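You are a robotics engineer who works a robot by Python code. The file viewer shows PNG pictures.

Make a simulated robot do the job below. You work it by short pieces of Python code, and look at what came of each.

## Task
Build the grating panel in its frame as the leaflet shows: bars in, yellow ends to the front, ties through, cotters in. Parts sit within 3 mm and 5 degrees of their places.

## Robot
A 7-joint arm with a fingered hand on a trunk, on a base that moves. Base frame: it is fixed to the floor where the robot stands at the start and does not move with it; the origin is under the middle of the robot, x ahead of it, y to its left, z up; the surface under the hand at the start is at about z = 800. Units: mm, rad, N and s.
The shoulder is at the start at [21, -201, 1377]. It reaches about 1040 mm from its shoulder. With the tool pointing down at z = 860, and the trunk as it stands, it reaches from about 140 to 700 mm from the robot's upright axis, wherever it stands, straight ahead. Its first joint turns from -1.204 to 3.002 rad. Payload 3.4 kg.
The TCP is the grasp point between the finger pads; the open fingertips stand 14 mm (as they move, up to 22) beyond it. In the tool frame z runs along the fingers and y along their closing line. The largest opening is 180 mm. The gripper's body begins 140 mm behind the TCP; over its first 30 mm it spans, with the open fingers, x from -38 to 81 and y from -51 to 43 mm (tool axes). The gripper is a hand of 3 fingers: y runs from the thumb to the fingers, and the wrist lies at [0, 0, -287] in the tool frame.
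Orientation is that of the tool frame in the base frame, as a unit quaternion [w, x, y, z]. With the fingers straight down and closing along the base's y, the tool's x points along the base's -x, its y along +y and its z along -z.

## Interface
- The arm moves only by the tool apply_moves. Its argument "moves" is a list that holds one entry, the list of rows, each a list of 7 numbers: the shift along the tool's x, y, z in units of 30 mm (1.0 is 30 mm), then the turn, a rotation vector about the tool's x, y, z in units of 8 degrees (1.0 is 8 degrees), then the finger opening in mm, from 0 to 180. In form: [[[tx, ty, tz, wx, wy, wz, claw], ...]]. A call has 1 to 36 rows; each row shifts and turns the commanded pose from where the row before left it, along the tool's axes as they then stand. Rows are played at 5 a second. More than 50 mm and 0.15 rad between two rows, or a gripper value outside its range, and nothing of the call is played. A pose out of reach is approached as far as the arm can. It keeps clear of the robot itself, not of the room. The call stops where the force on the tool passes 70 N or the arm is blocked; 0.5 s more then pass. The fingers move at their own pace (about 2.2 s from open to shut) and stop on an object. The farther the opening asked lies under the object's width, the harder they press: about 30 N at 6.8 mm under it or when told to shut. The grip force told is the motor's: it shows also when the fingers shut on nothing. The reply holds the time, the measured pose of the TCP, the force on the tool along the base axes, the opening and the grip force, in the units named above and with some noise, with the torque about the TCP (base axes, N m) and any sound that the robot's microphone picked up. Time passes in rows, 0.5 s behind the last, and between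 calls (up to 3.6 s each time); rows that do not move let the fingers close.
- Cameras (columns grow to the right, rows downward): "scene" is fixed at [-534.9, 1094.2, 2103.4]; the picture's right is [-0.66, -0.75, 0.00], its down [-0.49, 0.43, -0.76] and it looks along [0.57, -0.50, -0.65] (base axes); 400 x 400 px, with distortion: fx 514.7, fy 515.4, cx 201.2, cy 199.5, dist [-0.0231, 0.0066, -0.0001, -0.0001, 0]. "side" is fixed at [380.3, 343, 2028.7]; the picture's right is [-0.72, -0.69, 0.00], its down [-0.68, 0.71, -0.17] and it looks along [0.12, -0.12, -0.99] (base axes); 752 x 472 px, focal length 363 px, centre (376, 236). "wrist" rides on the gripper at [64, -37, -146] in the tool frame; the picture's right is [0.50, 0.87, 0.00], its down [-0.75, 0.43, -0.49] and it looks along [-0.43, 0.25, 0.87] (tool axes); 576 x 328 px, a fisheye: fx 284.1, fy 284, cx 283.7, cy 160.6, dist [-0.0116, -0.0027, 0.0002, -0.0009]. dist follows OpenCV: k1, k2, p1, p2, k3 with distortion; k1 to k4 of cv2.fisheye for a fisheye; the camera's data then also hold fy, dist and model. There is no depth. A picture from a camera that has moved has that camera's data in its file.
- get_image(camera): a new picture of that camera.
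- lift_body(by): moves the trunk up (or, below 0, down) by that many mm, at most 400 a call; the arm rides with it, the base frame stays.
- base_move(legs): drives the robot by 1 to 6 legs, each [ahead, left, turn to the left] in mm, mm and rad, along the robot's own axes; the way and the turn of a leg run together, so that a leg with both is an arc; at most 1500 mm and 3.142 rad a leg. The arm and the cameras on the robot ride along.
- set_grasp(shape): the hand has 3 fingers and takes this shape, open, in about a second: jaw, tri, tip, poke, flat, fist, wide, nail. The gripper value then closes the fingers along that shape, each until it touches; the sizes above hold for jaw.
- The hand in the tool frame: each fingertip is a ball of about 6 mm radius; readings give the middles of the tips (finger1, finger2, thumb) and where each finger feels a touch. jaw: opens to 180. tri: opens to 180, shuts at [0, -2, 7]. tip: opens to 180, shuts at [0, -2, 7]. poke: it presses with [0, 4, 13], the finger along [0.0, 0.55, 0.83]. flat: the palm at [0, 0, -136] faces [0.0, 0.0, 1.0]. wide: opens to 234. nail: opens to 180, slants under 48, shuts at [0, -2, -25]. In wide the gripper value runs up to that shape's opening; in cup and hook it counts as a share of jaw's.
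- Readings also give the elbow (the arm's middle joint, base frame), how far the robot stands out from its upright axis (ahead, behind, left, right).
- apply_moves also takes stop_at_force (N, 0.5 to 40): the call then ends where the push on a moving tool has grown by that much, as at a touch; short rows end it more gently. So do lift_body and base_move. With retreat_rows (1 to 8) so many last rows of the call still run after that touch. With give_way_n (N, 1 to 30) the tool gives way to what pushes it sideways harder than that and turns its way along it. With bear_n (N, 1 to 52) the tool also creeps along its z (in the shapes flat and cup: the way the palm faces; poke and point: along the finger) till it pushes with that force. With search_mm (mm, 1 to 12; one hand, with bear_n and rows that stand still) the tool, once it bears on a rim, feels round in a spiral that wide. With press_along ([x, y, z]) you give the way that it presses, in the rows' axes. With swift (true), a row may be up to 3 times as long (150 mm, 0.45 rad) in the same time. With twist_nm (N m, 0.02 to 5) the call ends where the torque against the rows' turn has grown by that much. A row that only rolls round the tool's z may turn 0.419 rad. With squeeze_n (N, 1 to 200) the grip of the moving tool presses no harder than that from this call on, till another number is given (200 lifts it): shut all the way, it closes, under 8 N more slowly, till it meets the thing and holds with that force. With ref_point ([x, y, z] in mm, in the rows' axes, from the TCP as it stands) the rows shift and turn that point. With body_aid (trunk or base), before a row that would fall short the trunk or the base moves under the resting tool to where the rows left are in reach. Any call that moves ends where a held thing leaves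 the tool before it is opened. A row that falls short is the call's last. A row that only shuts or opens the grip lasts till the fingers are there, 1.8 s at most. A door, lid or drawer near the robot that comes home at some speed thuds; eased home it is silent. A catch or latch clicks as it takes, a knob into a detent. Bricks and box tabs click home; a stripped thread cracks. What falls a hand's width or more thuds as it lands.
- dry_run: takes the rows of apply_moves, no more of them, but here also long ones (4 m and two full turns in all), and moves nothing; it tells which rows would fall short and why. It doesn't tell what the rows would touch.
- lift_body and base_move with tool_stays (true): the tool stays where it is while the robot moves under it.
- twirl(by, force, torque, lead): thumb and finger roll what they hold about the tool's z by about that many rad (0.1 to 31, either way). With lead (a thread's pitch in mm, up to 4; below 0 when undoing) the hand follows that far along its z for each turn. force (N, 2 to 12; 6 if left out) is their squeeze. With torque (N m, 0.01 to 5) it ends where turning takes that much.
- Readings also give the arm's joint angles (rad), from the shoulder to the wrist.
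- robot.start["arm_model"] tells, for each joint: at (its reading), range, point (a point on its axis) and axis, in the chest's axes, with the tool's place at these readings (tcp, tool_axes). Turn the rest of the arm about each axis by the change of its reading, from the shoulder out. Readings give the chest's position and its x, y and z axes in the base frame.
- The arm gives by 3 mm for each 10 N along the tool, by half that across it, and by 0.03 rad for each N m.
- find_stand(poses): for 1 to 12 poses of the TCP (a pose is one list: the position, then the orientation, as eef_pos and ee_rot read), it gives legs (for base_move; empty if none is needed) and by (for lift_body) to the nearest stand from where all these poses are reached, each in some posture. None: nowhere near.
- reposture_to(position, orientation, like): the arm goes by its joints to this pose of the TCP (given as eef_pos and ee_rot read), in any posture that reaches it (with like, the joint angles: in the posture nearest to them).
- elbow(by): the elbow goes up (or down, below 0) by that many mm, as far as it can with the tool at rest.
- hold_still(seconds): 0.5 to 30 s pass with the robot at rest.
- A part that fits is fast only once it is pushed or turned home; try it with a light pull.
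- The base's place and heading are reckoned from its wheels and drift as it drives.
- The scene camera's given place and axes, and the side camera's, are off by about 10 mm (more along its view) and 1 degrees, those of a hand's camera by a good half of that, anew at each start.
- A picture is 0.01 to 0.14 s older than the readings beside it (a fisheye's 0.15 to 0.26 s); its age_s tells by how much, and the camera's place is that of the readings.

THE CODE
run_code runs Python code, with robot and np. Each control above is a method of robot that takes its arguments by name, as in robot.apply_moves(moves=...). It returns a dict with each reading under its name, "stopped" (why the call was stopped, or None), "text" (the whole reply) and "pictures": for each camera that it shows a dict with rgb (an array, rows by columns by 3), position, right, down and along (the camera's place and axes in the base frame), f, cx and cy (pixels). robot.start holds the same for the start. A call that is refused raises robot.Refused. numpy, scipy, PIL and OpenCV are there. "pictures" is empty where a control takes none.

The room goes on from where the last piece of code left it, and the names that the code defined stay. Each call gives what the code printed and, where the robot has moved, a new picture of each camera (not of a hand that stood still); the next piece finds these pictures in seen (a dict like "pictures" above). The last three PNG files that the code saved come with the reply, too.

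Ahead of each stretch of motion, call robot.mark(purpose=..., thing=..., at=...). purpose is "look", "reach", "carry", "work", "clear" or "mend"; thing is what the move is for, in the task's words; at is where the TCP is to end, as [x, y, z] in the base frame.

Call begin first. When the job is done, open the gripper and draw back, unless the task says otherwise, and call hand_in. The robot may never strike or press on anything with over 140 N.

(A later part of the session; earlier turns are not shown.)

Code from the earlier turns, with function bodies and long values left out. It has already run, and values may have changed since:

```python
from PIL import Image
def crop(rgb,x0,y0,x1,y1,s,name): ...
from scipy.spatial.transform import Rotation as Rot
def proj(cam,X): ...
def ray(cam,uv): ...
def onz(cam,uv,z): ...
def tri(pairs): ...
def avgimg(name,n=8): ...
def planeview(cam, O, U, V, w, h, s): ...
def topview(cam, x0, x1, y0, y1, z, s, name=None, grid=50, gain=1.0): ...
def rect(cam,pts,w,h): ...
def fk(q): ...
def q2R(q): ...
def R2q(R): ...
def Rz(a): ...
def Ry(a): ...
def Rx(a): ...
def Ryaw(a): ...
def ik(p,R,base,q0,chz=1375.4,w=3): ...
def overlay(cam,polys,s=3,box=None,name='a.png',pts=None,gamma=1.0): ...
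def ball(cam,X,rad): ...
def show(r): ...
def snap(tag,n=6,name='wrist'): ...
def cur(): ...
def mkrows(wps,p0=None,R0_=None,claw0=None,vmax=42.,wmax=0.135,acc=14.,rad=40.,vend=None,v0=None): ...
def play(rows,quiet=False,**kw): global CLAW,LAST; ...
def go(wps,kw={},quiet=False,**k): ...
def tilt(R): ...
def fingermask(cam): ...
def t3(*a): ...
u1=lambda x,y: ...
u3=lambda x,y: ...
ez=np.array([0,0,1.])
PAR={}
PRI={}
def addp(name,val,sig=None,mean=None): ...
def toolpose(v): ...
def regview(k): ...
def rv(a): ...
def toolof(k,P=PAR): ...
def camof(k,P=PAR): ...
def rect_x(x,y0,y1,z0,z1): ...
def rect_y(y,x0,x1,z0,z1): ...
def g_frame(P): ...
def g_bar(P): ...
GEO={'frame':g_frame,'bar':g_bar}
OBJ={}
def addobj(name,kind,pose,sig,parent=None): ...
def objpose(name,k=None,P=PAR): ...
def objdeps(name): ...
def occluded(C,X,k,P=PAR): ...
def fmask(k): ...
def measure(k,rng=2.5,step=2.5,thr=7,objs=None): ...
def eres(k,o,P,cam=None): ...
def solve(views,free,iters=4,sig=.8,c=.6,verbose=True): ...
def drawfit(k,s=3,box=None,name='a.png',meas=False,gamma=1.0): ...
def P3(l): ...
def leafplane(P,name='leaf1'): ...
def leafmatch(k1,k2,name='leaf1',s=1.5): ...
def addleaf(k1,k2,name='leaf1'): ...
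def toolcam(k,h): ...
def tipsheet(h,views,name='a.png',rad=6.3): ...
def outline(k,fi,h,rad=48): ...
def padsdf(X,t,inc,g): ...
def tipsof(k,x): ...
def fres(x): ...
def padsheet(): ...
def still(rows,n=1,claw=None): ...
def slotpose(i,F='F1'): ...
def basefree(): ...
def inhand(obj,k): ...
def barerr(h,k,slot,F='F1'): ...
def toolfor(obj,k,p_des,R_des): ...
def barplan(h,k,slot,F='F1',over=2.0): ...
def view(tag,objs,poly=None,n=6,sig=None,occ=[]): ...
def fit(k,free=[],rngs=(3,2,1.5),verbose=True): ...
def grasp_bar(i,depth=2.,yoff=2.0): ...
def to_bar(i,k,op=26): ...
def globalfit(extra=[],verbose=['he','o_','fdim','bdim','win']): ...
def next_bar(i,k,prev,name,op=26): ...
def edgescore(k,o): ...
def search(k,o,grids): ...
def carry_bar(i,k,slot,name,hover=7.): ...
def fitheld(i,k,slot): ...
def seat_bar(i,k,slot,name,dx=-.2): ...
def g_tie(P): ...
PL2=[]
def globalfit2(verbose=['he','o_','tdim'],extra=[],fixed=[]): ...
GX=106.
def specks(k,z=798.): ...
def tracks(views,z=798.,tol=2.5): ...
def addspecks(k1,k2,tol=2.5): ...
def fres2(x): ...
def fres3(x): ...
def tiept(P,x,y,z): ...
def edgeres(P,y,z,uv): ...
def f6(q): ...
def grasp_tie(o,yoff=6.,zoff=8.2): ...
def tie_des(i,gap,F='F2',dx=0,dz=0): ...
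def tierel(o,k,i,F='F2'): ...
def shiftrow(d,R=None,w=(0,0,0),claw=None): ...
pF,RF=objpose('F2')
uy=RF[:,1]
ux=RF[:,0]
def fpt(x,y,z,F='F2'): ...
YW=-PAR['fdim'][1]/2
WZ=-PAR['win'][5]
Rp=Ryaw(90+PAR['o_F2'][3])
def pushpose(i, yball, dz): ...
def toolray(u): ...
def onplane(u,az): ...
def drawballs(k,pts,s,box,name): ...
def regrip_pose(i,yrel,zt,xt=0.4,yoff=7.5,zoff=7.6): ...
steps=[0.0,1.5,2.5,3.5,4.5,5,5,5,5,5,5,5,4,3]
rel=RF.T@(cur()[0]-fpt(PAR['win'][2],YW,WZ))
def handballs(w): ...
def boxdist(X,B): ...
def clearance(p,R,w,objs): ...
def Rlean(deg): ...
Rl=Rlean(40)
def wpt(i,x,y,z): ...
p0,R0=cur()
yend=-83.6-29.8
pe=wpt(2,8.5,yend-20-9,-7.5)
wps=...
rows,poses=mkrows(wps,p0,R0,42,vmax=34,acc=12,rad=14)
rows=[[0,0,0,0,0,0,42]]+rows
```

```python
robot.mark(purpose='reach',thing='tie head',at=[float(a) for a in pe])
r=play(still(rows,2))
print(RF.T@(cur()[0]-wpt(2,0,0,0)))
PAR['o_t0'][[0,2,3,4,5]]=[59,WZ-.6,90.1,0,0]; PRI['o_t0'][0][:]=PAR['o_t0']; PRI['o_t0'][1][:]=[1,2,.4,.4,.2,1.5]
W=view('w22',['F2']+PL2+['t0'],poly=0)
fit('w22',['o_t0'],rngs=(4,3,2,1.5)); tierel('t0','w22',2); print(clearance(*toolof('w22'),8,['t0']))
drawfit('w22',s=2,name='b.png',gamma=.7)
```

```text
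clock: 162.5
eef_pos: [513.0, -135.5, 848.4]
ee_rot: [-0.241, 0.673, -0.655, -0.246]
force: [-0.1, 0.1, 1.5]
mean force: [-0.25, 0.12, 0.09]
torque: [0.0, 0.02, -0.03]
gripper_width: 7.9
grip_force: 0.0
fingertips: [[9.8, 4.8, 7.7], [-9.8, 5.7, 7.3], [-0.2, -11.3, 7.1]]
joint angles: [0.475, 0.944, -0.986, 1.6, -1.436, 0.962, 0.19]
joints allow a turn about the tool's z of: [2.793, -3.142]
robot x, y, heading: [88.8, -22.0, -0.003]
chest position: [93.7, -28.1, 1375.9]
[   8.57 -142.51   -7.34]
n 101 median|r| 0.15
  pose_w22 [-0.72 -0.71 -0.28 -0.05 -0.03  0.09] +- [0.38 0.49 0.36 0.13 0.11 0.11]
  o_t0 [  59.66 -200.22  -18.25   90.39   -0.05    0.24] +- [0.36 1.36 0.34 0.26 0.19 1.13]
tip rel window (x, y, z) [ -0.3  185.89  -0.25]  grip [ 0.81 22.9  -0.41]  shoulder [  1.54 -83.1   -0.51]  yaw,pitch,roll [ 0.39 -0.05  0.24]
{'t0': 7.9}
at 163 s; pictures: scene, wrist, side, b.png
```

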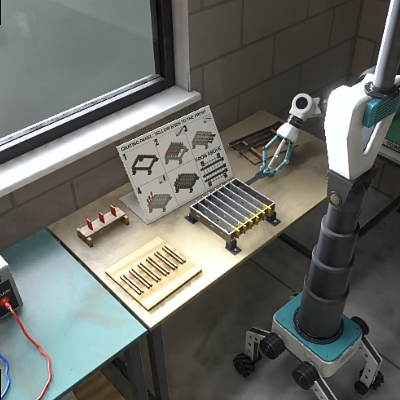

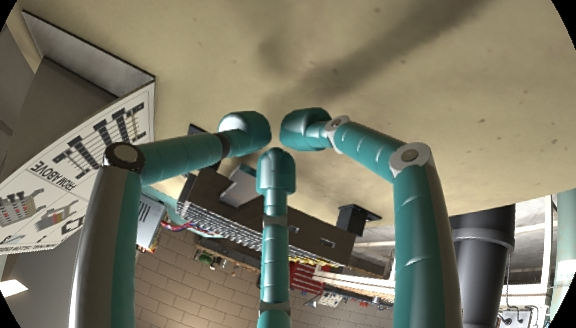

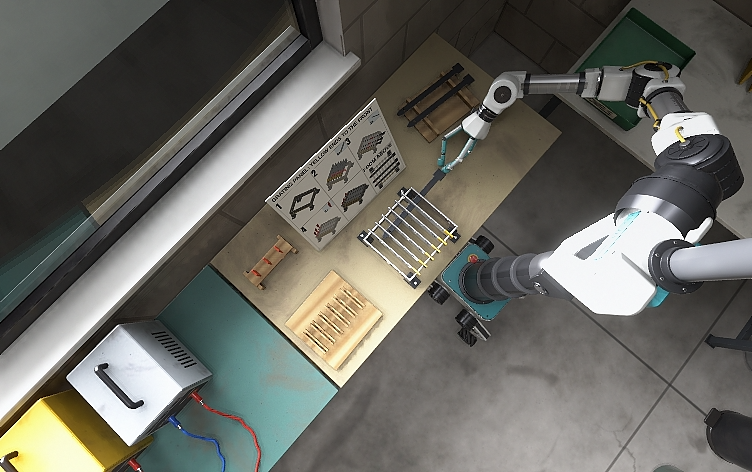

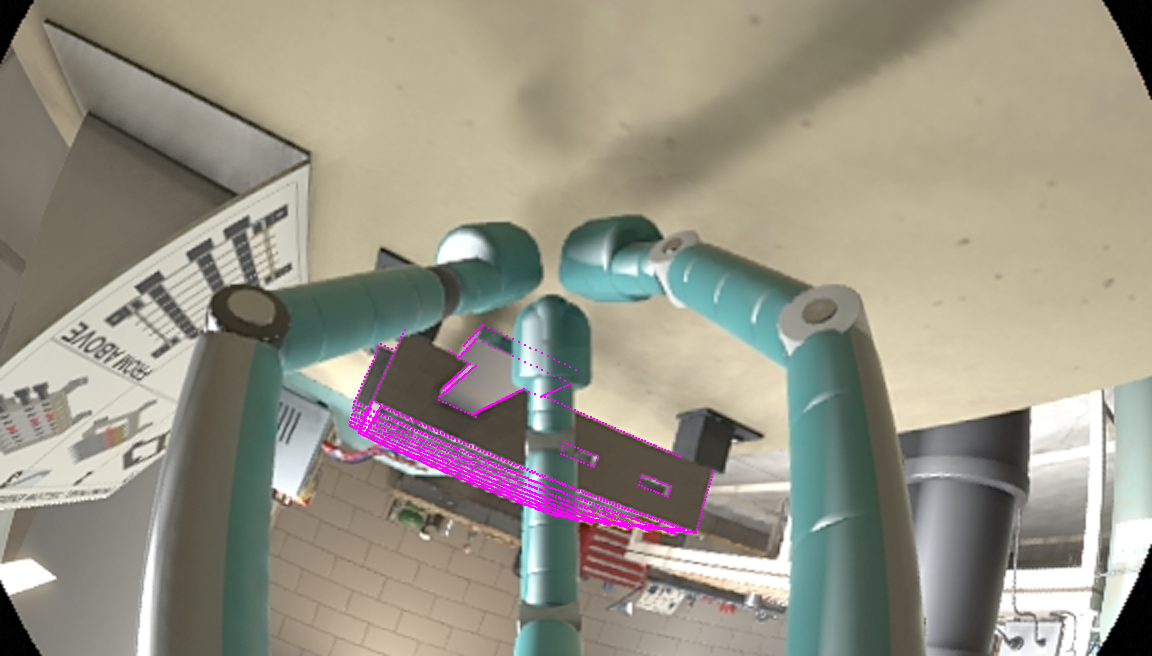

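```python
steps=[3,4]+[5]*15+[3,2,2,2,2,2,2]
rows=[shiftrow(uy*s+ez*.04) for i,s in enumerate(steps)]
robot.mark(purpose='work',thing='tie',at=[float(a) for a in cur()[0]+uy*92])
r=play(rows,stop_at_force=9,squeeze_n=30)
rel=RF.T@(cur()[0]-wpt(2,0,0,0)); print(rel)
PAR['o_t0'][1]=YW+min(0,rel[1]+21.5+29.8); PRI['o_t0'][0][:]=PAR['o_t0']
W=view('w23',['F2']+PL2+['t0'],poly=0)
fit('w23',['o_t0'],rngs=(4,3,2,1.5)); tierel('t0','w23',2); print(clearance(*toolof('w23'),8,['t0']))
drawfit('w23',s=4,box=(150,80,400,290),name='b.png',gamma=.7)
sd=avgimg('side',8)
Image.fromarray(overlay(sd,[],7,(345,160,480,300),None,gamma=.8)).save('c.png')
```

```text
clock: 168.0
eef_pos: [511.0, -39.0, 849.4]
ee_rot: [-0.24, 0.674, -0.654, -0.246]
force: [-0.5, -4.4, -0.2]
torque: [0.01, -0.03, 0.02]
gripper_width: 8.9
grip_force: 0.1
fingertips: [[9.8, 4.8, 7.7], [-5.3, 4.9, 6.7], [-0.2, -11.3, 7.1]]
touch: [-, [-16.2, 6.9, 6.2], -]
joint angles: [0.548, 0.787, -1.059, 1.637, -1.621, 0.937, 0.429]
joints allow a turn about the tool's z of: [2.618, -3.316]
robot x, y, heading: [88.8, -22.1, -0.003]
chest position: [93.8, -28.5, 1375.9]
[  8.85 -45.99  -6.33]
n 81 median|r| 0.127
  pose_w23 [-0.93 -0.59 -0.79 -0.09 -0.01  0.1 ] +- [0.27 0.48 0.26 0.14 0.11 0.12]
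  o_t0 [  58.81 -117.73  -18.24   90.33   -0.08    0.24] +- [0.4  1.34 0.36 0.39 0.2  1.34]
tip rel window (x, y, z) [ -0.89 268.38  -0.14]  grip [  0.06 105.39  -0.36]  shoulder [ 0.68 -0.61 -0.5 ]  yaw,pitch,roll [ 0.33 -0.08  0.24]
{'t0': -5.7}
at 168 s; pictures: scene, wrist, side, b.png, c.png
```

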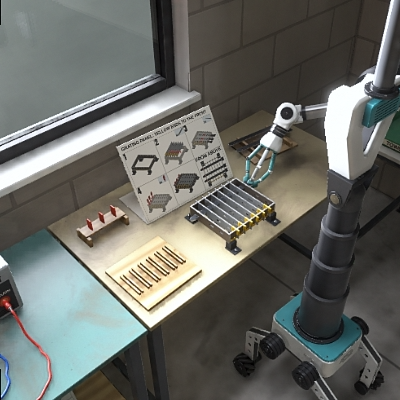

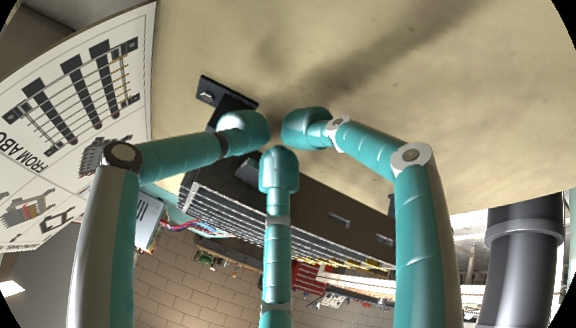

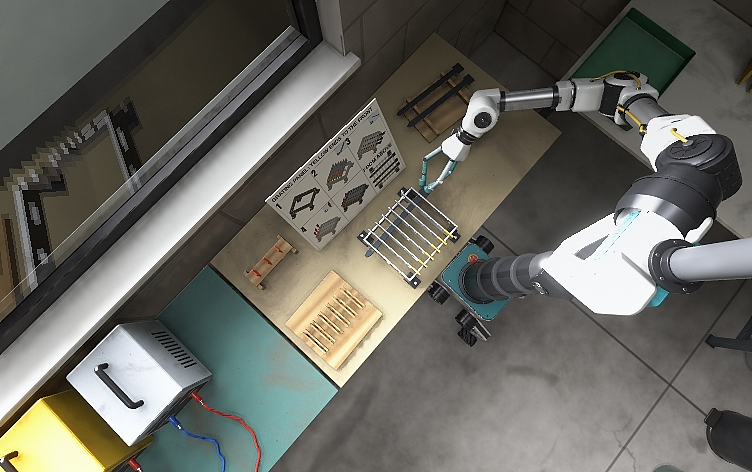

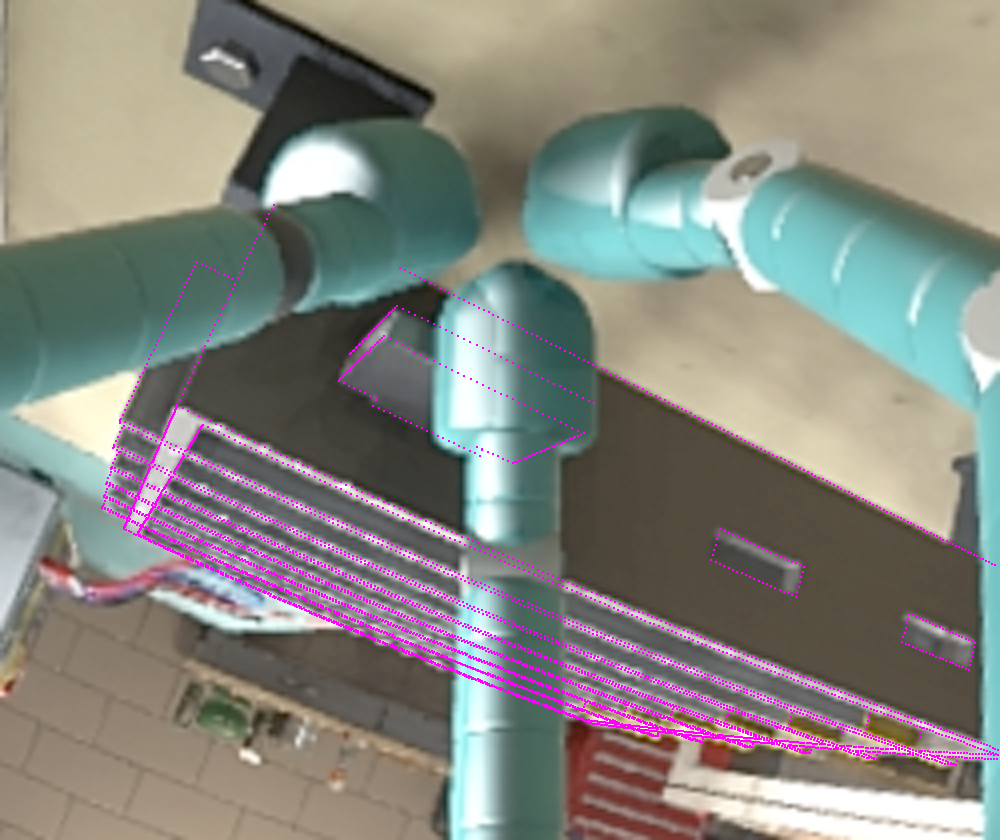

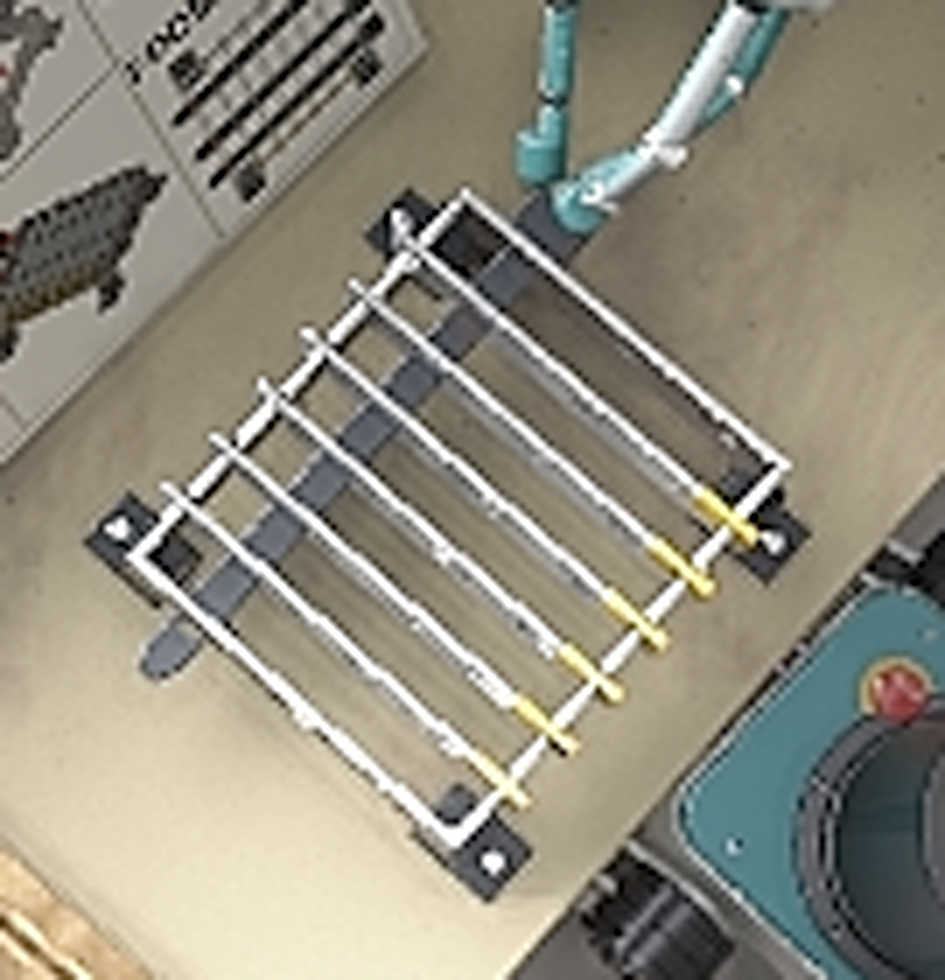

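```python
robot.mark(purpose='work',thing='tie',at=[float(a) for a in cur()[0]+uy*3])
r=play(still([shiftrow(uy*3)],2))
def touchrel(r,i):
    p,R=cur(); t=r['touch'][1]; return (RF.T@(p+R@np.array(t,float)-wpt(i,0,0,0))).round(1)
print(r['touch'],touchrel(r,2))
print(PAR['o_rt1'],PAR['o_rt2'],GX)
```

```text
clock: 169.2
eef_pos: [510.9, -39.3, 849.4]
ee_rot: [-0.24, 0.674, -0.654, -0.246]
force: [-2.2, -10.0, 1.7]
mean force: [-0.81, -9.5, 2.36]
torque: [0.07, -0.02, 0.08]
gripper_width: 8.3
grip_force: 0.0
fingertips: [[9.8, 4.8, 7.7], [-5.3, 4.9, 6.7], [-0.2, -11.3, 7.1]]
touch: [-, [-16.0, 6.4, 6.5], -]
joint angles: [0.55, 0.784, -1.061, 1.637, -1.627, 0.941, 0.435]
joints allow a turn about the tool's z of: [2.618, -3.316]
robot x, y, heading: [88.8, -22.1, -0.003]
chest position: [93.9, -31.2, 1377.8]
[None, [-16.0, 6.4, 6.5], None] [  2.2 -29.9  -1. ]
[ 669.82 -419.26  830.53   82.95    0.     -0.01] [ 725.48 -426.21  830.53   83.02   -0.01    0.11] 106.0
at 169 s; pictures: scene, wrist, side
```

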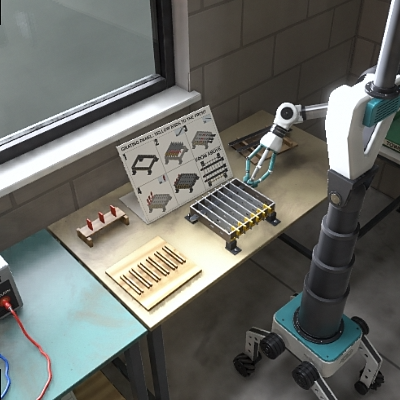

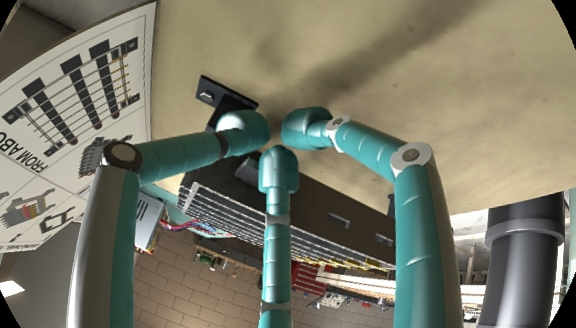

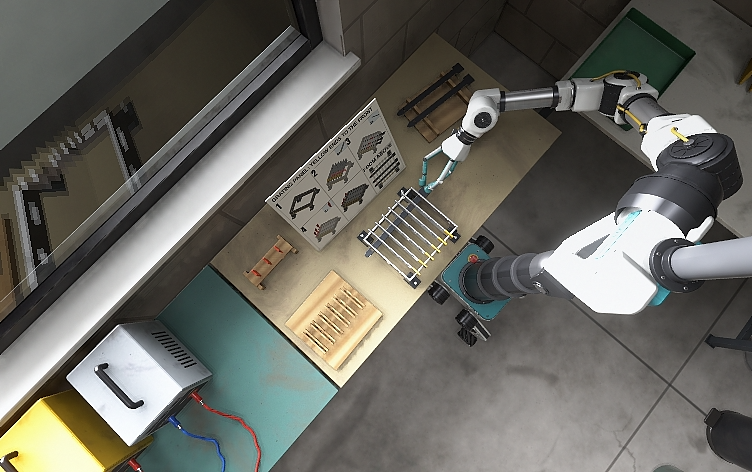

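```python
PAR['o_t0'][1]=YW; PRI['o_t0'][0][:]=PAR['o_t0']; PRI['o_t0'][1][:]=[.6,.4,.3,.2,.1,1]
GX=109.
def goto_tie(o,i):
    p0,R0=cur(); pg,Rg=grasp_tie(o,yoff=8,zoff=7.4)
    wps=[(p0-uy*45+ez*10,None,12),(pg+ez*48+np.array([-45,35,0]),Rg,40),(pg+ez*26,Rg,46,22),(pg,Rg,46,12)]
    rows,poses=mkrows(wps,p0+uy*3,R0,8,vmax=42,acc=14,rad=30)
    return rows,poses,pg,Rg
rows,poses,pg,Rg=goto_tie('rt1',2)
for (p,R),rw in zip(poses,rows): print(np.round(p,1),round(rw[6]),clearance(p,R,rw[6],['t0','rt1','rt2']))
robot.mark(purpose='reach',thing='tie',at=[float(a) for a in pg])
r=play(still(rows,2))
PRI['o_rt1'][0][:]=PAR['o_rt1']
W=view('w24',['rt1','rt2'],poly=36)
fit('w24',[]); print('in hand',inhand('rt1','w24').round(2), pg)
drawfit('w24',s=2,name='b.png',gamma=.7)
```

```text
[511.1 -48.8 852. ] 9 {'t0': 4.8, 'rt1': 151.3, 'rt2': 200.1}
[512.6 -73.2 857. ] 11 {'t0': 29.1, 'rt1': 142.2, 'rt2': 191.6}
[ 525.4 -106.   862.4] 15 {'t0': 60.2, 'rt1': 128.1, 'rt2': 176.2}
[ 546.1 -139.3  867.1] 20 {'t0': 91.3, 'rt1': 109.2, 'rt2': 158.3}
[ 566.7 -172.7  871.7] 25 {'t0': 123.9, 'rt1': 89.5, 'rt2': 138.4}
[ 587.4 -206.   876.3] 30 {'t0': 156.4, 'rt1': 70.6, 'rt2': 117.7}
[ 608.1 -239.3  881. ] 35 {'t0': 189.2, 'rt1': 54.3, 'rt2': 97.8}
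[ 625.6 -265.6  883.2] 39 {'t0': 214.1, 'rt1': 43.8, 'rt2': 80.4}
[ 639.5 -281.   880.4] 41 {'t0': 229.9, 'rt1': 35.7, 'rt2': 66.0}
[ 654.1 -293.7  874.3] 43 {'t0': 244.7, 'rt1': 28.2, 'rt2': 49.3}
[ 668.9 -305.1  866.6] 45 {'t0': 258.5, 'rt1': 20.8, 'rt2': 32.6}
[ 674.4 -309.4  858. ] 46 {'t0': 262.4, 'rt1': 14.5, 'rt2': 21.9}
[ 675.3 -310.1  847.4] 46 {'t0': 261.2, 'rt1': 7.3, 'rt2': 13.2}
[ 675.3 -310.1  837.9] 46 {'t0': 259.5, 'rt1': 5.1, 'rt2': 7.0}
clock: 172.6
eef_pos: [673.5, -309.4, 837.5]
ee_rot: [0.001, -0.661, 0.75, -0.001]
force: [0.8, -0.5, -0.5]
mean force: [0.05, -0.26, -0.25]
torque: [0.0, -0.01, -0.01]
gripper_width: 44.7
grip_force: 0.2
fingertips: [[25.3, 14.9, 8.5], [-24.6, 14.9, 8.4], [0.4, -29.0, 7.3]]
joint angles: [0.946, 0.75, -1.152, 1.189, -1.983, 1.372, 0.506]
joints allow a turn about the tool's z of: [2.618, -3.491]
robot x, y, heading: [88.8, -22.0, -0.003]
chest position: [95.7, -29.3, 1376.4]
n 110 median|r| 0.226
  pose_w24 [ 0.08  0.28  0.14 -0.04 -0.02 -0.09] +- [0.1  0.48 0.29 0.12 0.14 0.06]
in hand [-109.77  -10.43   -7.44    0.32   -0.02    0.18] [ 675.25 -310.1   837.93]
at 173 s; pictures: scene, wrist, side, b.png
```

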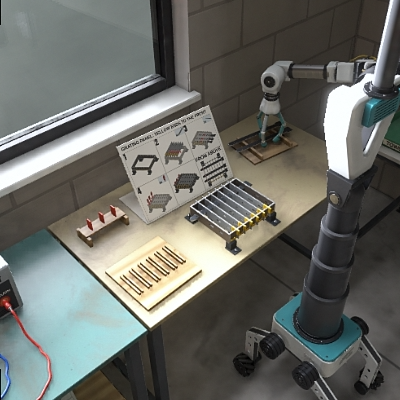

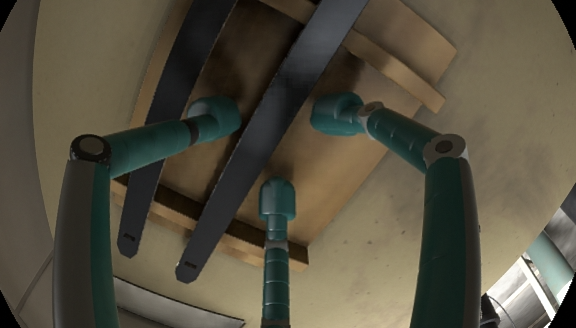

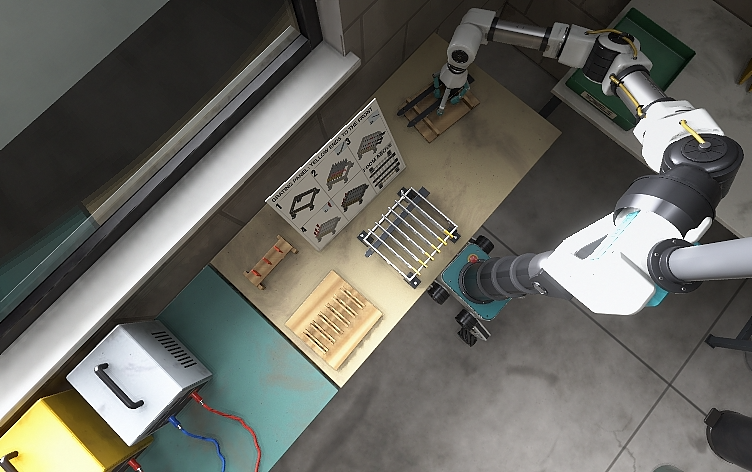

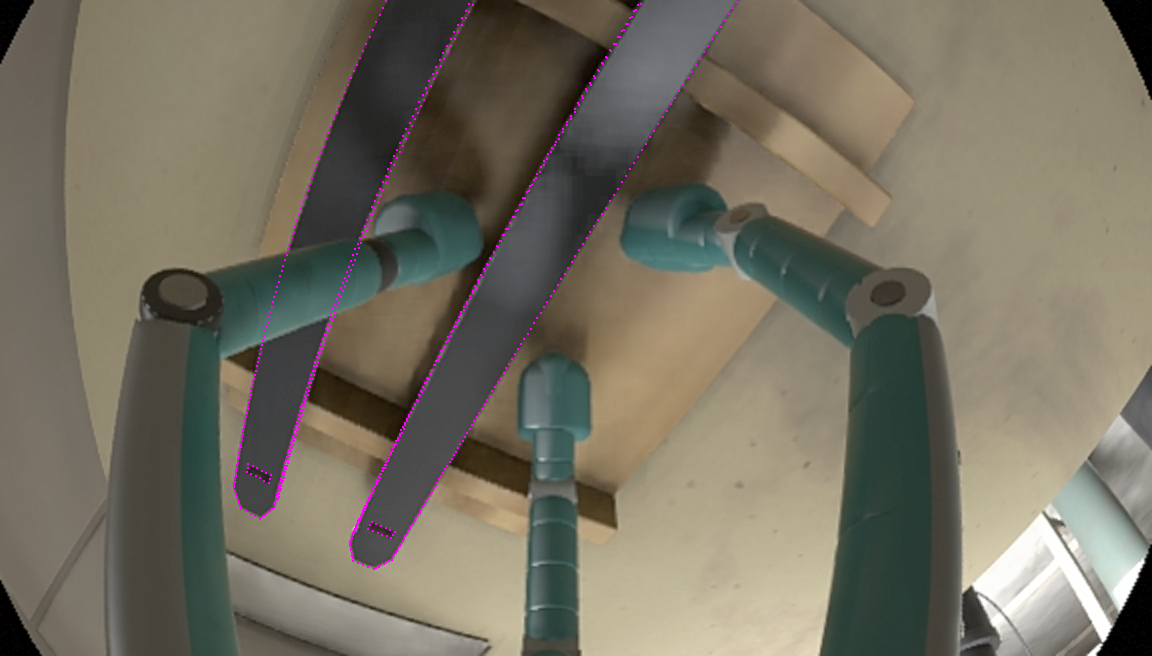

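```python
robot.mark(purpose='reach',thing='tie',at=[float(a) for a in cur()[0]])
r=play([[.4/30,-.8/30,0,0,0,0,38]]+[[0,0,0,0,0,0,0]]*4,squeeze_n=6)
addobj('ht1a','tie',inhand('rt1','w24'),[1.5,2,.8,2,.5,2],'tool')
W=view('w25',['ht1a','rt2'],poly=0)
fit('w25',['o_ht1a'],rngs=(4,3,2,1.5)); print(PAR['o_ht1a'])
drawfit('w25',s=2,name='b.png',gamma=.7)
```

```text
clock: 175.3
eef_pos: [673.3, -309.5, 837.3]
ee_rot: [0.002, -0.66, 0.751, -0.002]
force: [-1.2, 0.0, 0.4]
mean force: [-0.61, 0.05, 0.27]
torque: [0.0, 0.03, -0.01]
gripper_width: 18.1
grip_force: 6.3
fingertips: [[4.6, 3.5, 7.7], [-3.5, 2.0, 7.4], [-0.4, -24.9, 6.9]]
touch: [-, -, [-0.6, -21.4, 7.1]]
joint angles: [0.946, 0.75, -1.152, 1.19, -1.983, 1.372, 0.508]
joints allow a turn about the tool's z of: [2.618, -3.491]
robot x, y, heading: [88.8, -22.0, -0.003]
chest position: [95.7, -29.3, 1376.3]
n 78 median|r| 0.175
  pose_w25 [-0.01  0.    0.06  0.   -0.   -0.  ] +- [0.23 0.7  0.64 0.15 0.15 0.14]
  o_ht1a [-109.52  -11.38   -7.25   -0.1    -0.04    0.28] +- [1.22 0.25 0.75 0.08 0.24 1.83]
[-109.52  -11.38   -7.25   -0.1    -0.04    0.28]
at 175 s; pictures: scene, wrist, side, b.png
```

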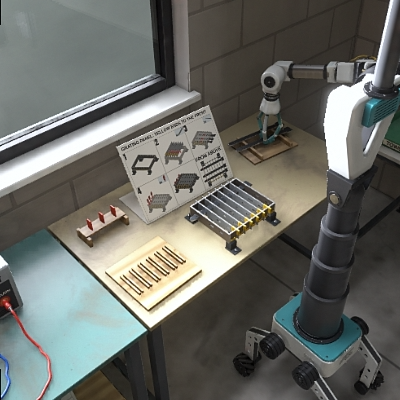

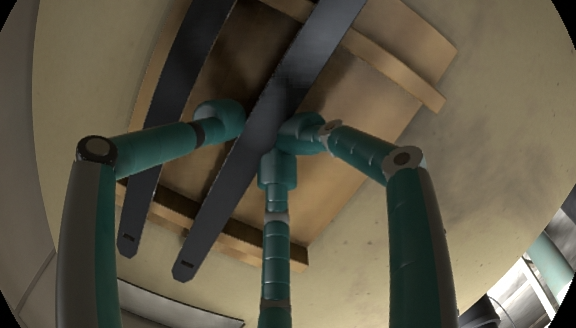

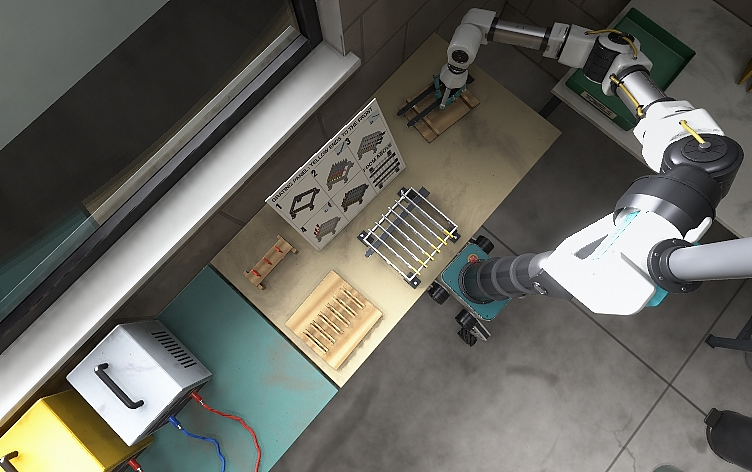

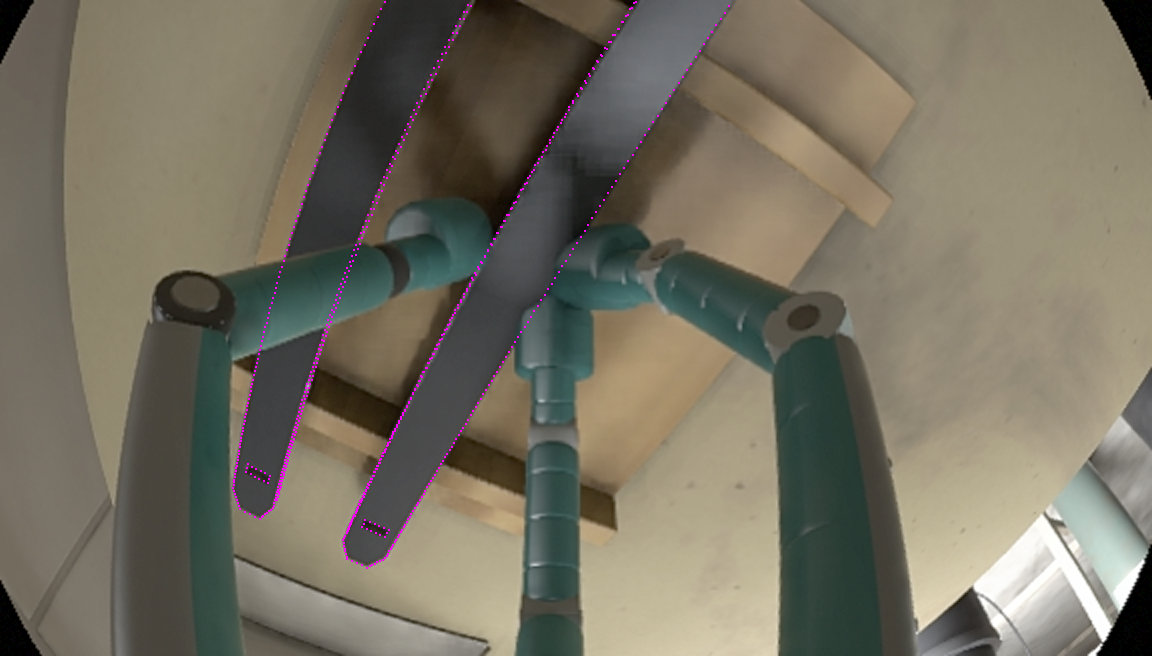

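```python
robot.mark(purpose='carry',thing='tie',at=[float(a) for a in cur()[0]+ez*15])
r=play(still([shiftrow(ez*s) for s in (2,4,5,4)],2))
addobj('ht1b','tie',PAR['o_ht1a'].copy(),[.5,2,.8,4,4,3],'tool')
W=view('w26',['ht1b','rt2'],poly=0)
search('w26','ht1b',{3:np.arange(-4,4.1,.5),4:np.arange(-3,3.1,.5)}) if False else None
fit('w26',['o_ht1b'],rngs=(5,4,3,2,1.5)); print(PAR['o_ht1b'])
drawfit('w26',s=2,name='b.png',gamma=.7)
```

```text
clock: 176.6
eef_pos: [674.4, -310.4, 851.6]
ee_rot: [0.001, -0.66, 0.751, -0.001]
force: [-0.2, -0.8, -2.6]
mean force: [-0.2, -0.11, -2.41]
torque: [0.0, 0.03, 0.02]
gripper_width: 18.1
grip_force: 6.0
fingertips: [[4.6, 3.5, 7.7], [-3.5, 2.0, 7.4], [-0.5, -25.5, 6.5]]
touch: [-, -, [-0.4, -20.4, 6.6]]
joint angles: [0.96, 0.764, -1.147, 1.216, -1.974, 1.398, 0.517]
joints allow a turn about the tool's z of: [2.618, -3.491]
robot x, y, heading: [88.8, -22.0, -0.003]
chest position: [96.1, -29.5, 1376.3]
n 63 median|r| 0.207
  pose_w26 [-0.56  0.07 -0.05  0.01  0.01 -0.01] +- [0.24 0.7  0.66 0.15 0.15 0.13]
  o_ht1b [-109.53  -15.93   -7.34    2.35    0.18    0.52] +- [0.5  0.31 0.79 0.11 0.26 2.89]
[-109.53  -15.93   -7.34    2.35    0.18    0.52]
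at 177 s; pictures: scene, wrist, side, b.png
```

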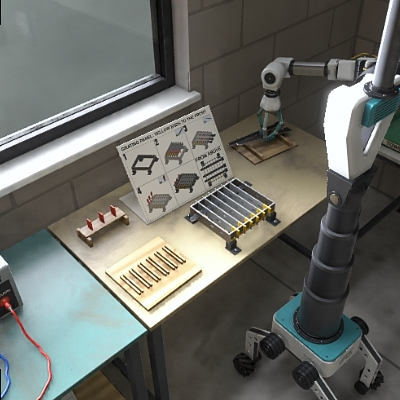

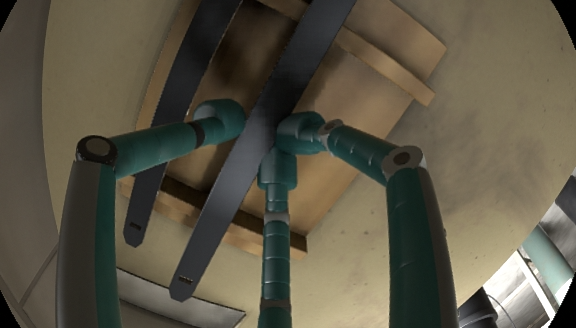

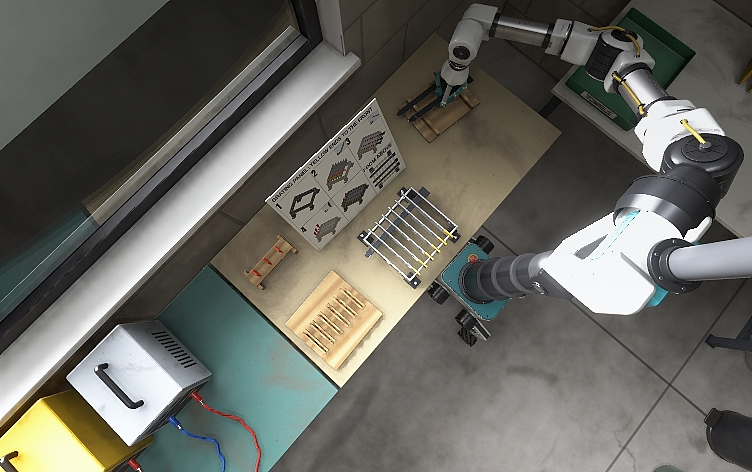

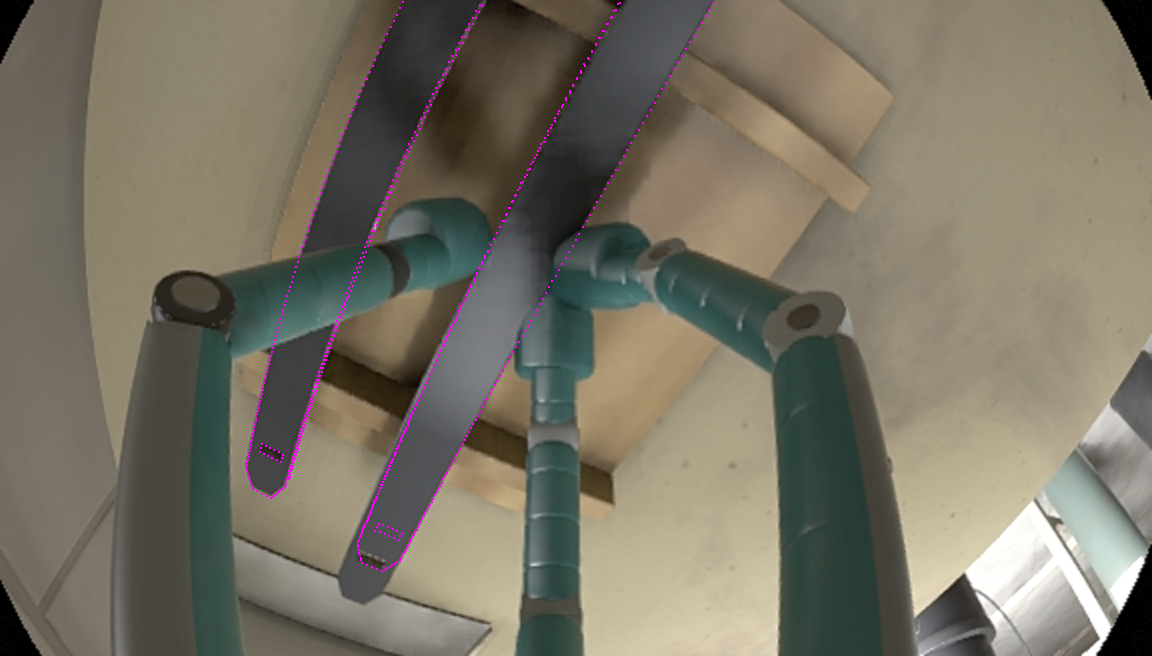

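```python
def setih(o,gx,y,z,yaw,pitch,roll):
    R=Rot.from_euler('ZYX',[yaw,pitch,roll],degrees=True).as_matrix(); PAR['o_'+o][:]=np.r_[np.array([0,y,z])-R[:,0]*gx,yaw,pitch,roll]
def searchih(o,k,gx,y,z,yaws,pitches,roll=0):
    best=[]; edgescore(k,o)
    for a in yaws:
        for b in pitches:
            setih(o,gx,y,z,a,b,roll); best.append((edgescore(k,o),a,b))
    best.sort(reverse=True); setih(o,gx,y,z,best[0][1],best[0][2],roll); PRI['o_'+o][0][:]=PAR['o_'+o]; print('best',best[:2])
searchih('ht1b','w26',109.5,-11.5,-7.3,np.arange(-4,5.1,.5),np.arange(-11,0,.5))
PRI['o_ht1b'][1][:]=[.7,2,2,4,4,3]
fit('w26',['o_ht1b'],rngs=(3,2,1.5)); print(PAR['o_ht1b'])
p,R=objpose('ht1b','w26'); print([ (p+R[:,0]*s).round(1) for s in(-30,0,35,109,200,269)])
drawfit('w26',s=2,name='b.png',gamma=.7)
```

```text
best [(np.float64(962.7653575468755), np.float64(0.5), np.float64(-8.0)), (np.float64(950.9276318998752), np.float64(1.0), np.float64(-7.5))]
n 85 median|r| 0.26
  pose_w26 [-0.56  0.07 -0.05  0.01  0.01 -0.01] +- [0.24 0.7  0.66 0.15 0.15 0.13]
  o_ht1b [-108.5   -13.47  -20.63    0.89   -7.45    0.62] +- [0.66 0.39 1.68 0.12 0.44 2.19]
[-108.5   -13.47  -20.63    0.89   -7.45    0.62]
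[array([ 669.8, -449.5,  827.1]), array([ 673.1, -419.9,  831. ]), array([ 677. , -385.4,  835.6]), array([ 685.2, -312.5,  845.3]), array([ 695.3, -222.9,  857.2]), array([ 703. , -154.9,  866.2])]
at 177 s; pictures: b.png
```

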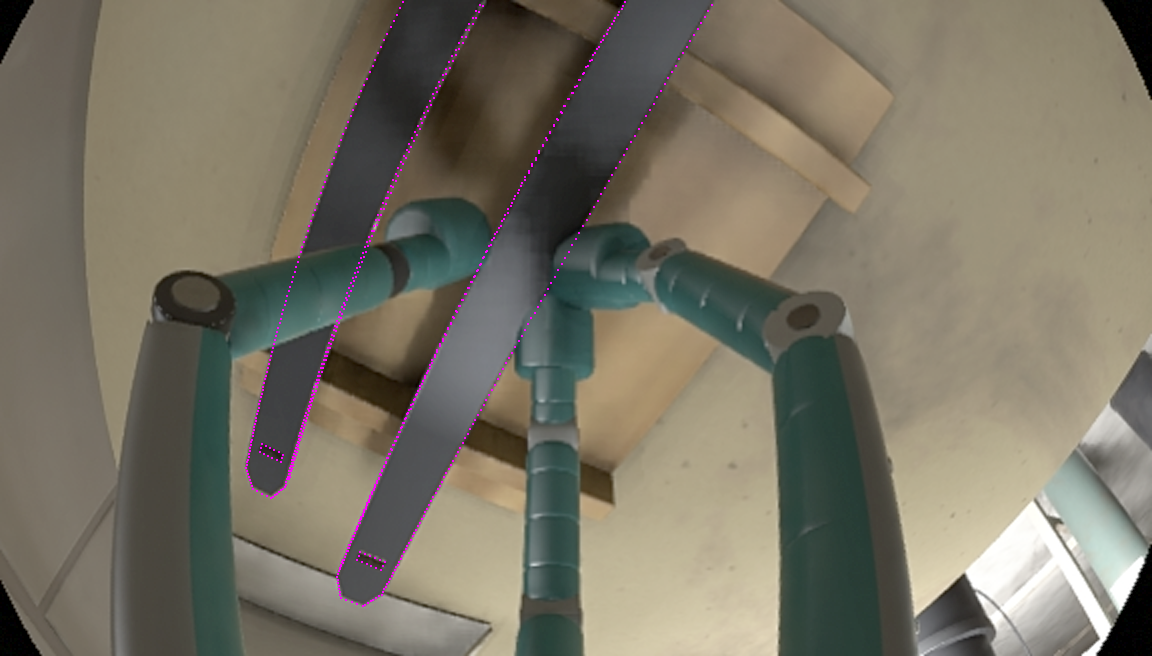

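```python
robot.mark(purpose='mend',thing='tie',at=[678.5,-311.5,837.5])
rows=[shiftrow(-ez*s) for s in (3,5,4.5,2.2)]+[[0,0,0,0,0,0,0]]+[[0,0,0,0,0,0,44]]+[[.7/30,-3.3/30,0,0,0,0,44],[.6/30,-3./30,0,0,0,0,44]]
r=play(still(rows,2))
PAR['o_rt1'][:]=[672.0,-419.4,830.53,83.3,0,0]; PRI['o_rt1'][0][:]=PAR['o_rt1']; PRI['o_rt1'][1][:]=[3,2,.2,2,.05,.3]
W=view('w27',['rt1','rt2'],poly=36)
search('w27','rt1',{0:np.arange(-4,4.1,1),3:np.arange(-1.5,1.6,.5)})
fit('w27',['o_rt1'],rngs=(4,3,2,1.5)); print('in hand',inhand('rt1','w27').round(2))
drawfit('w27',s=2,name='b.png',gamma=.7)
```

```text
clock: 179.5
eef_pos: [679.5, -312.8, 839.0]
ee_rot: [0.001, -0.66, 0.751, -0.001]
force: [-0.8, -0.3, 0.5]
mean force: [-0.11, 0.07, 0.29]
torque: [-0.02, 0.0, -0.01]
gripper_width: 44.0
grip_force: 0.1
fingertips: [[23.8, 14.0, 7.5], [-23.7, 12.9, 6.5], [-0.3, -28.9, 7.0]]
joint angles: [0.953, 0.74, -1.15, 1.161, -1.981, 1.372, 0.489]
joints allow a turn about the tool's z of: [2.618, -3.491]
robot x, y, heading: [88.8, -22.0, -0.003]
chest position: [95.7, -29.3, 1376.4]
search (np.float64(971.1480889103298), array([ 675.  , -419.4 ,  830.53,   83.8 ,    0.  ,    0.  ])) median 491.2767059644226
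n 109 median|r| 0.166
  pose_w27 [-1.1   0.26 -0.32  0.03  0.01  0.08] +- [0.21 0.59 0.46 0.13 0.15 0.09]
  o_rt1 [ 673.06 -420.6   830.53   83.77    0.      0.03] +- [0.4  0.73 0.09 0.12 0.05 0.3 ]
in hand [-108.44   -7.52   -7.9     1.05    0.01    0.24]
at 180 s; pictures: scene, wrist, side, b.png
```

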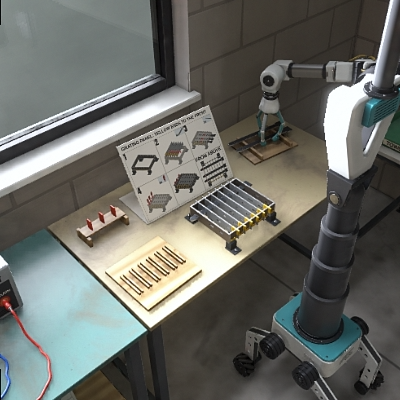

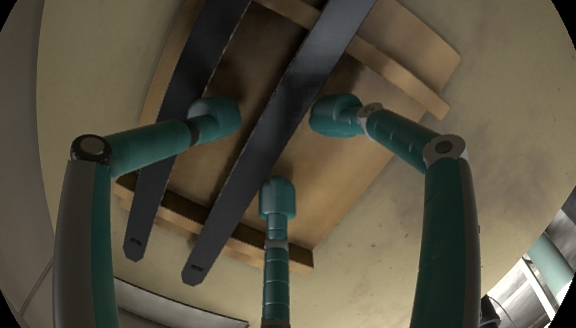

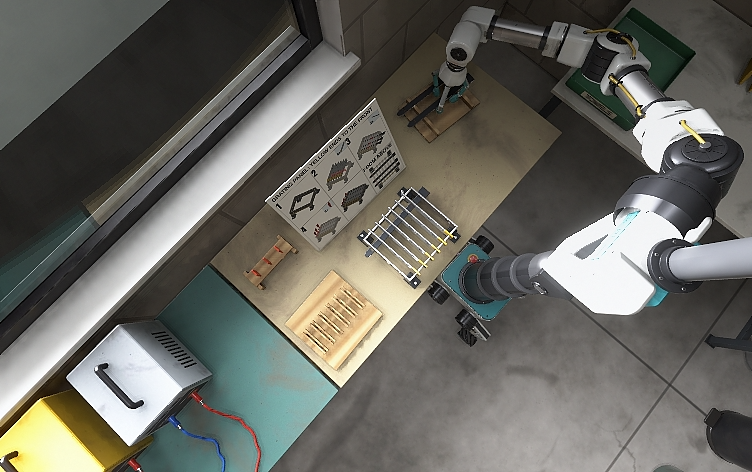

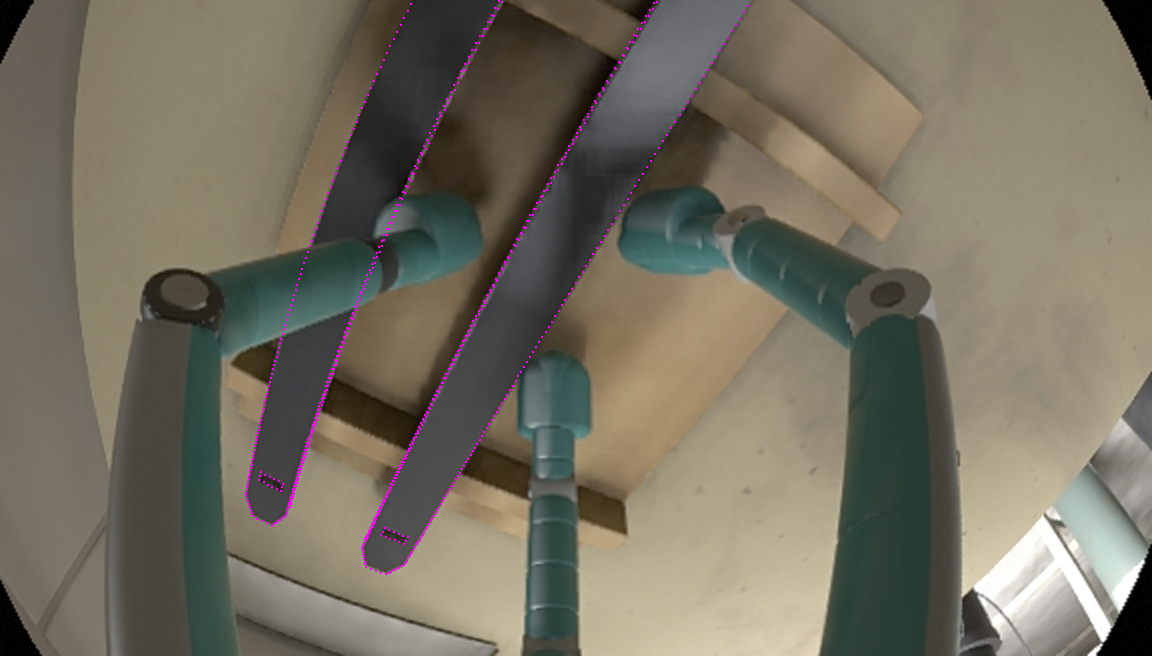

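```python
robot.mark(purpose='mend',thing='tie',at=[float(a) for a in cur()[0]])
r=play([[.7/30,-.7/30,.6/30,0,0,0,38]]+[[0,0,0,0,0,0,0]]*4,squeeze_n=6)
addobj('ht1c','tie',inhand('rt1','w27')+[.7,-1.5,.6,0,0,0],[1.2,3,.8,2,.5,2],'tool')
W=view('w28',['ht1c','rt2'],poly=0)
search('w28','ht1c',{1:np.arange(-4,4.1,.5),3:np.arange(-2,2.1,.5)})
fit('w28',['o_ht1c'],rngs=(4,3,2,1.5)); print(PAR['o_ht1c'])
drawfit('w28',s=2,name='b.png',gamma=.7)
```

```text
clock: 181.7
eef_pos: [681.2, -313.5, 836.8]
ee_rot: [0.001, -0.66, 0.751, -0.002]
force: [-0.1, 0.5, 0.4]
mean force: [-0.47, 0.49, -0.07]
torque: [0.0, -0.02, -0.02]
gripper_width: 24.2
grip_force: 5.7
fingertips: [[11.4, 8.4, 4.7], [-6.4, 7.2, 6.6], [-0.5, -20.7, 6.8]]
touch: [[11.0, 3.0, 4.8], [-6.4, 2.7, 7.1], [0.0, -17.1, 7.3]]
joint angles: [0.955, 0.738, -1.15, 1.154, -1.981, 1.37, 0.483]
joints allow a turn about the tool's z of: [2.618, -3.491]
robot x, y, heading: [88.8, -22.0, -0.003]
chest position: [95.9, -29.2, 1376.3]
search (np.float64(841.0027255127133), array([-107.74,   -7.52,   -7.3 ,    0.05,    0.01,    0.24])) median 360.5607868215019
n 71 median|r| 0.153
  pose_w28 [-0.12  0.1   0.23  0.01 -0.01  0.01] +- [0.2  0.68 0.63 0.15 0.15 0.12]
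  o_ht1c [-107.94   -7.46   -7.26    0.03    0.23    0.5 ] +- [1.04 0.27 0.74 0.09 0.23 1.82]
[-107.94   -7.46   -7.26    0.03    0.23    0.5 ]
at 182 s; pictures: scene, wrist, side, b.png
```

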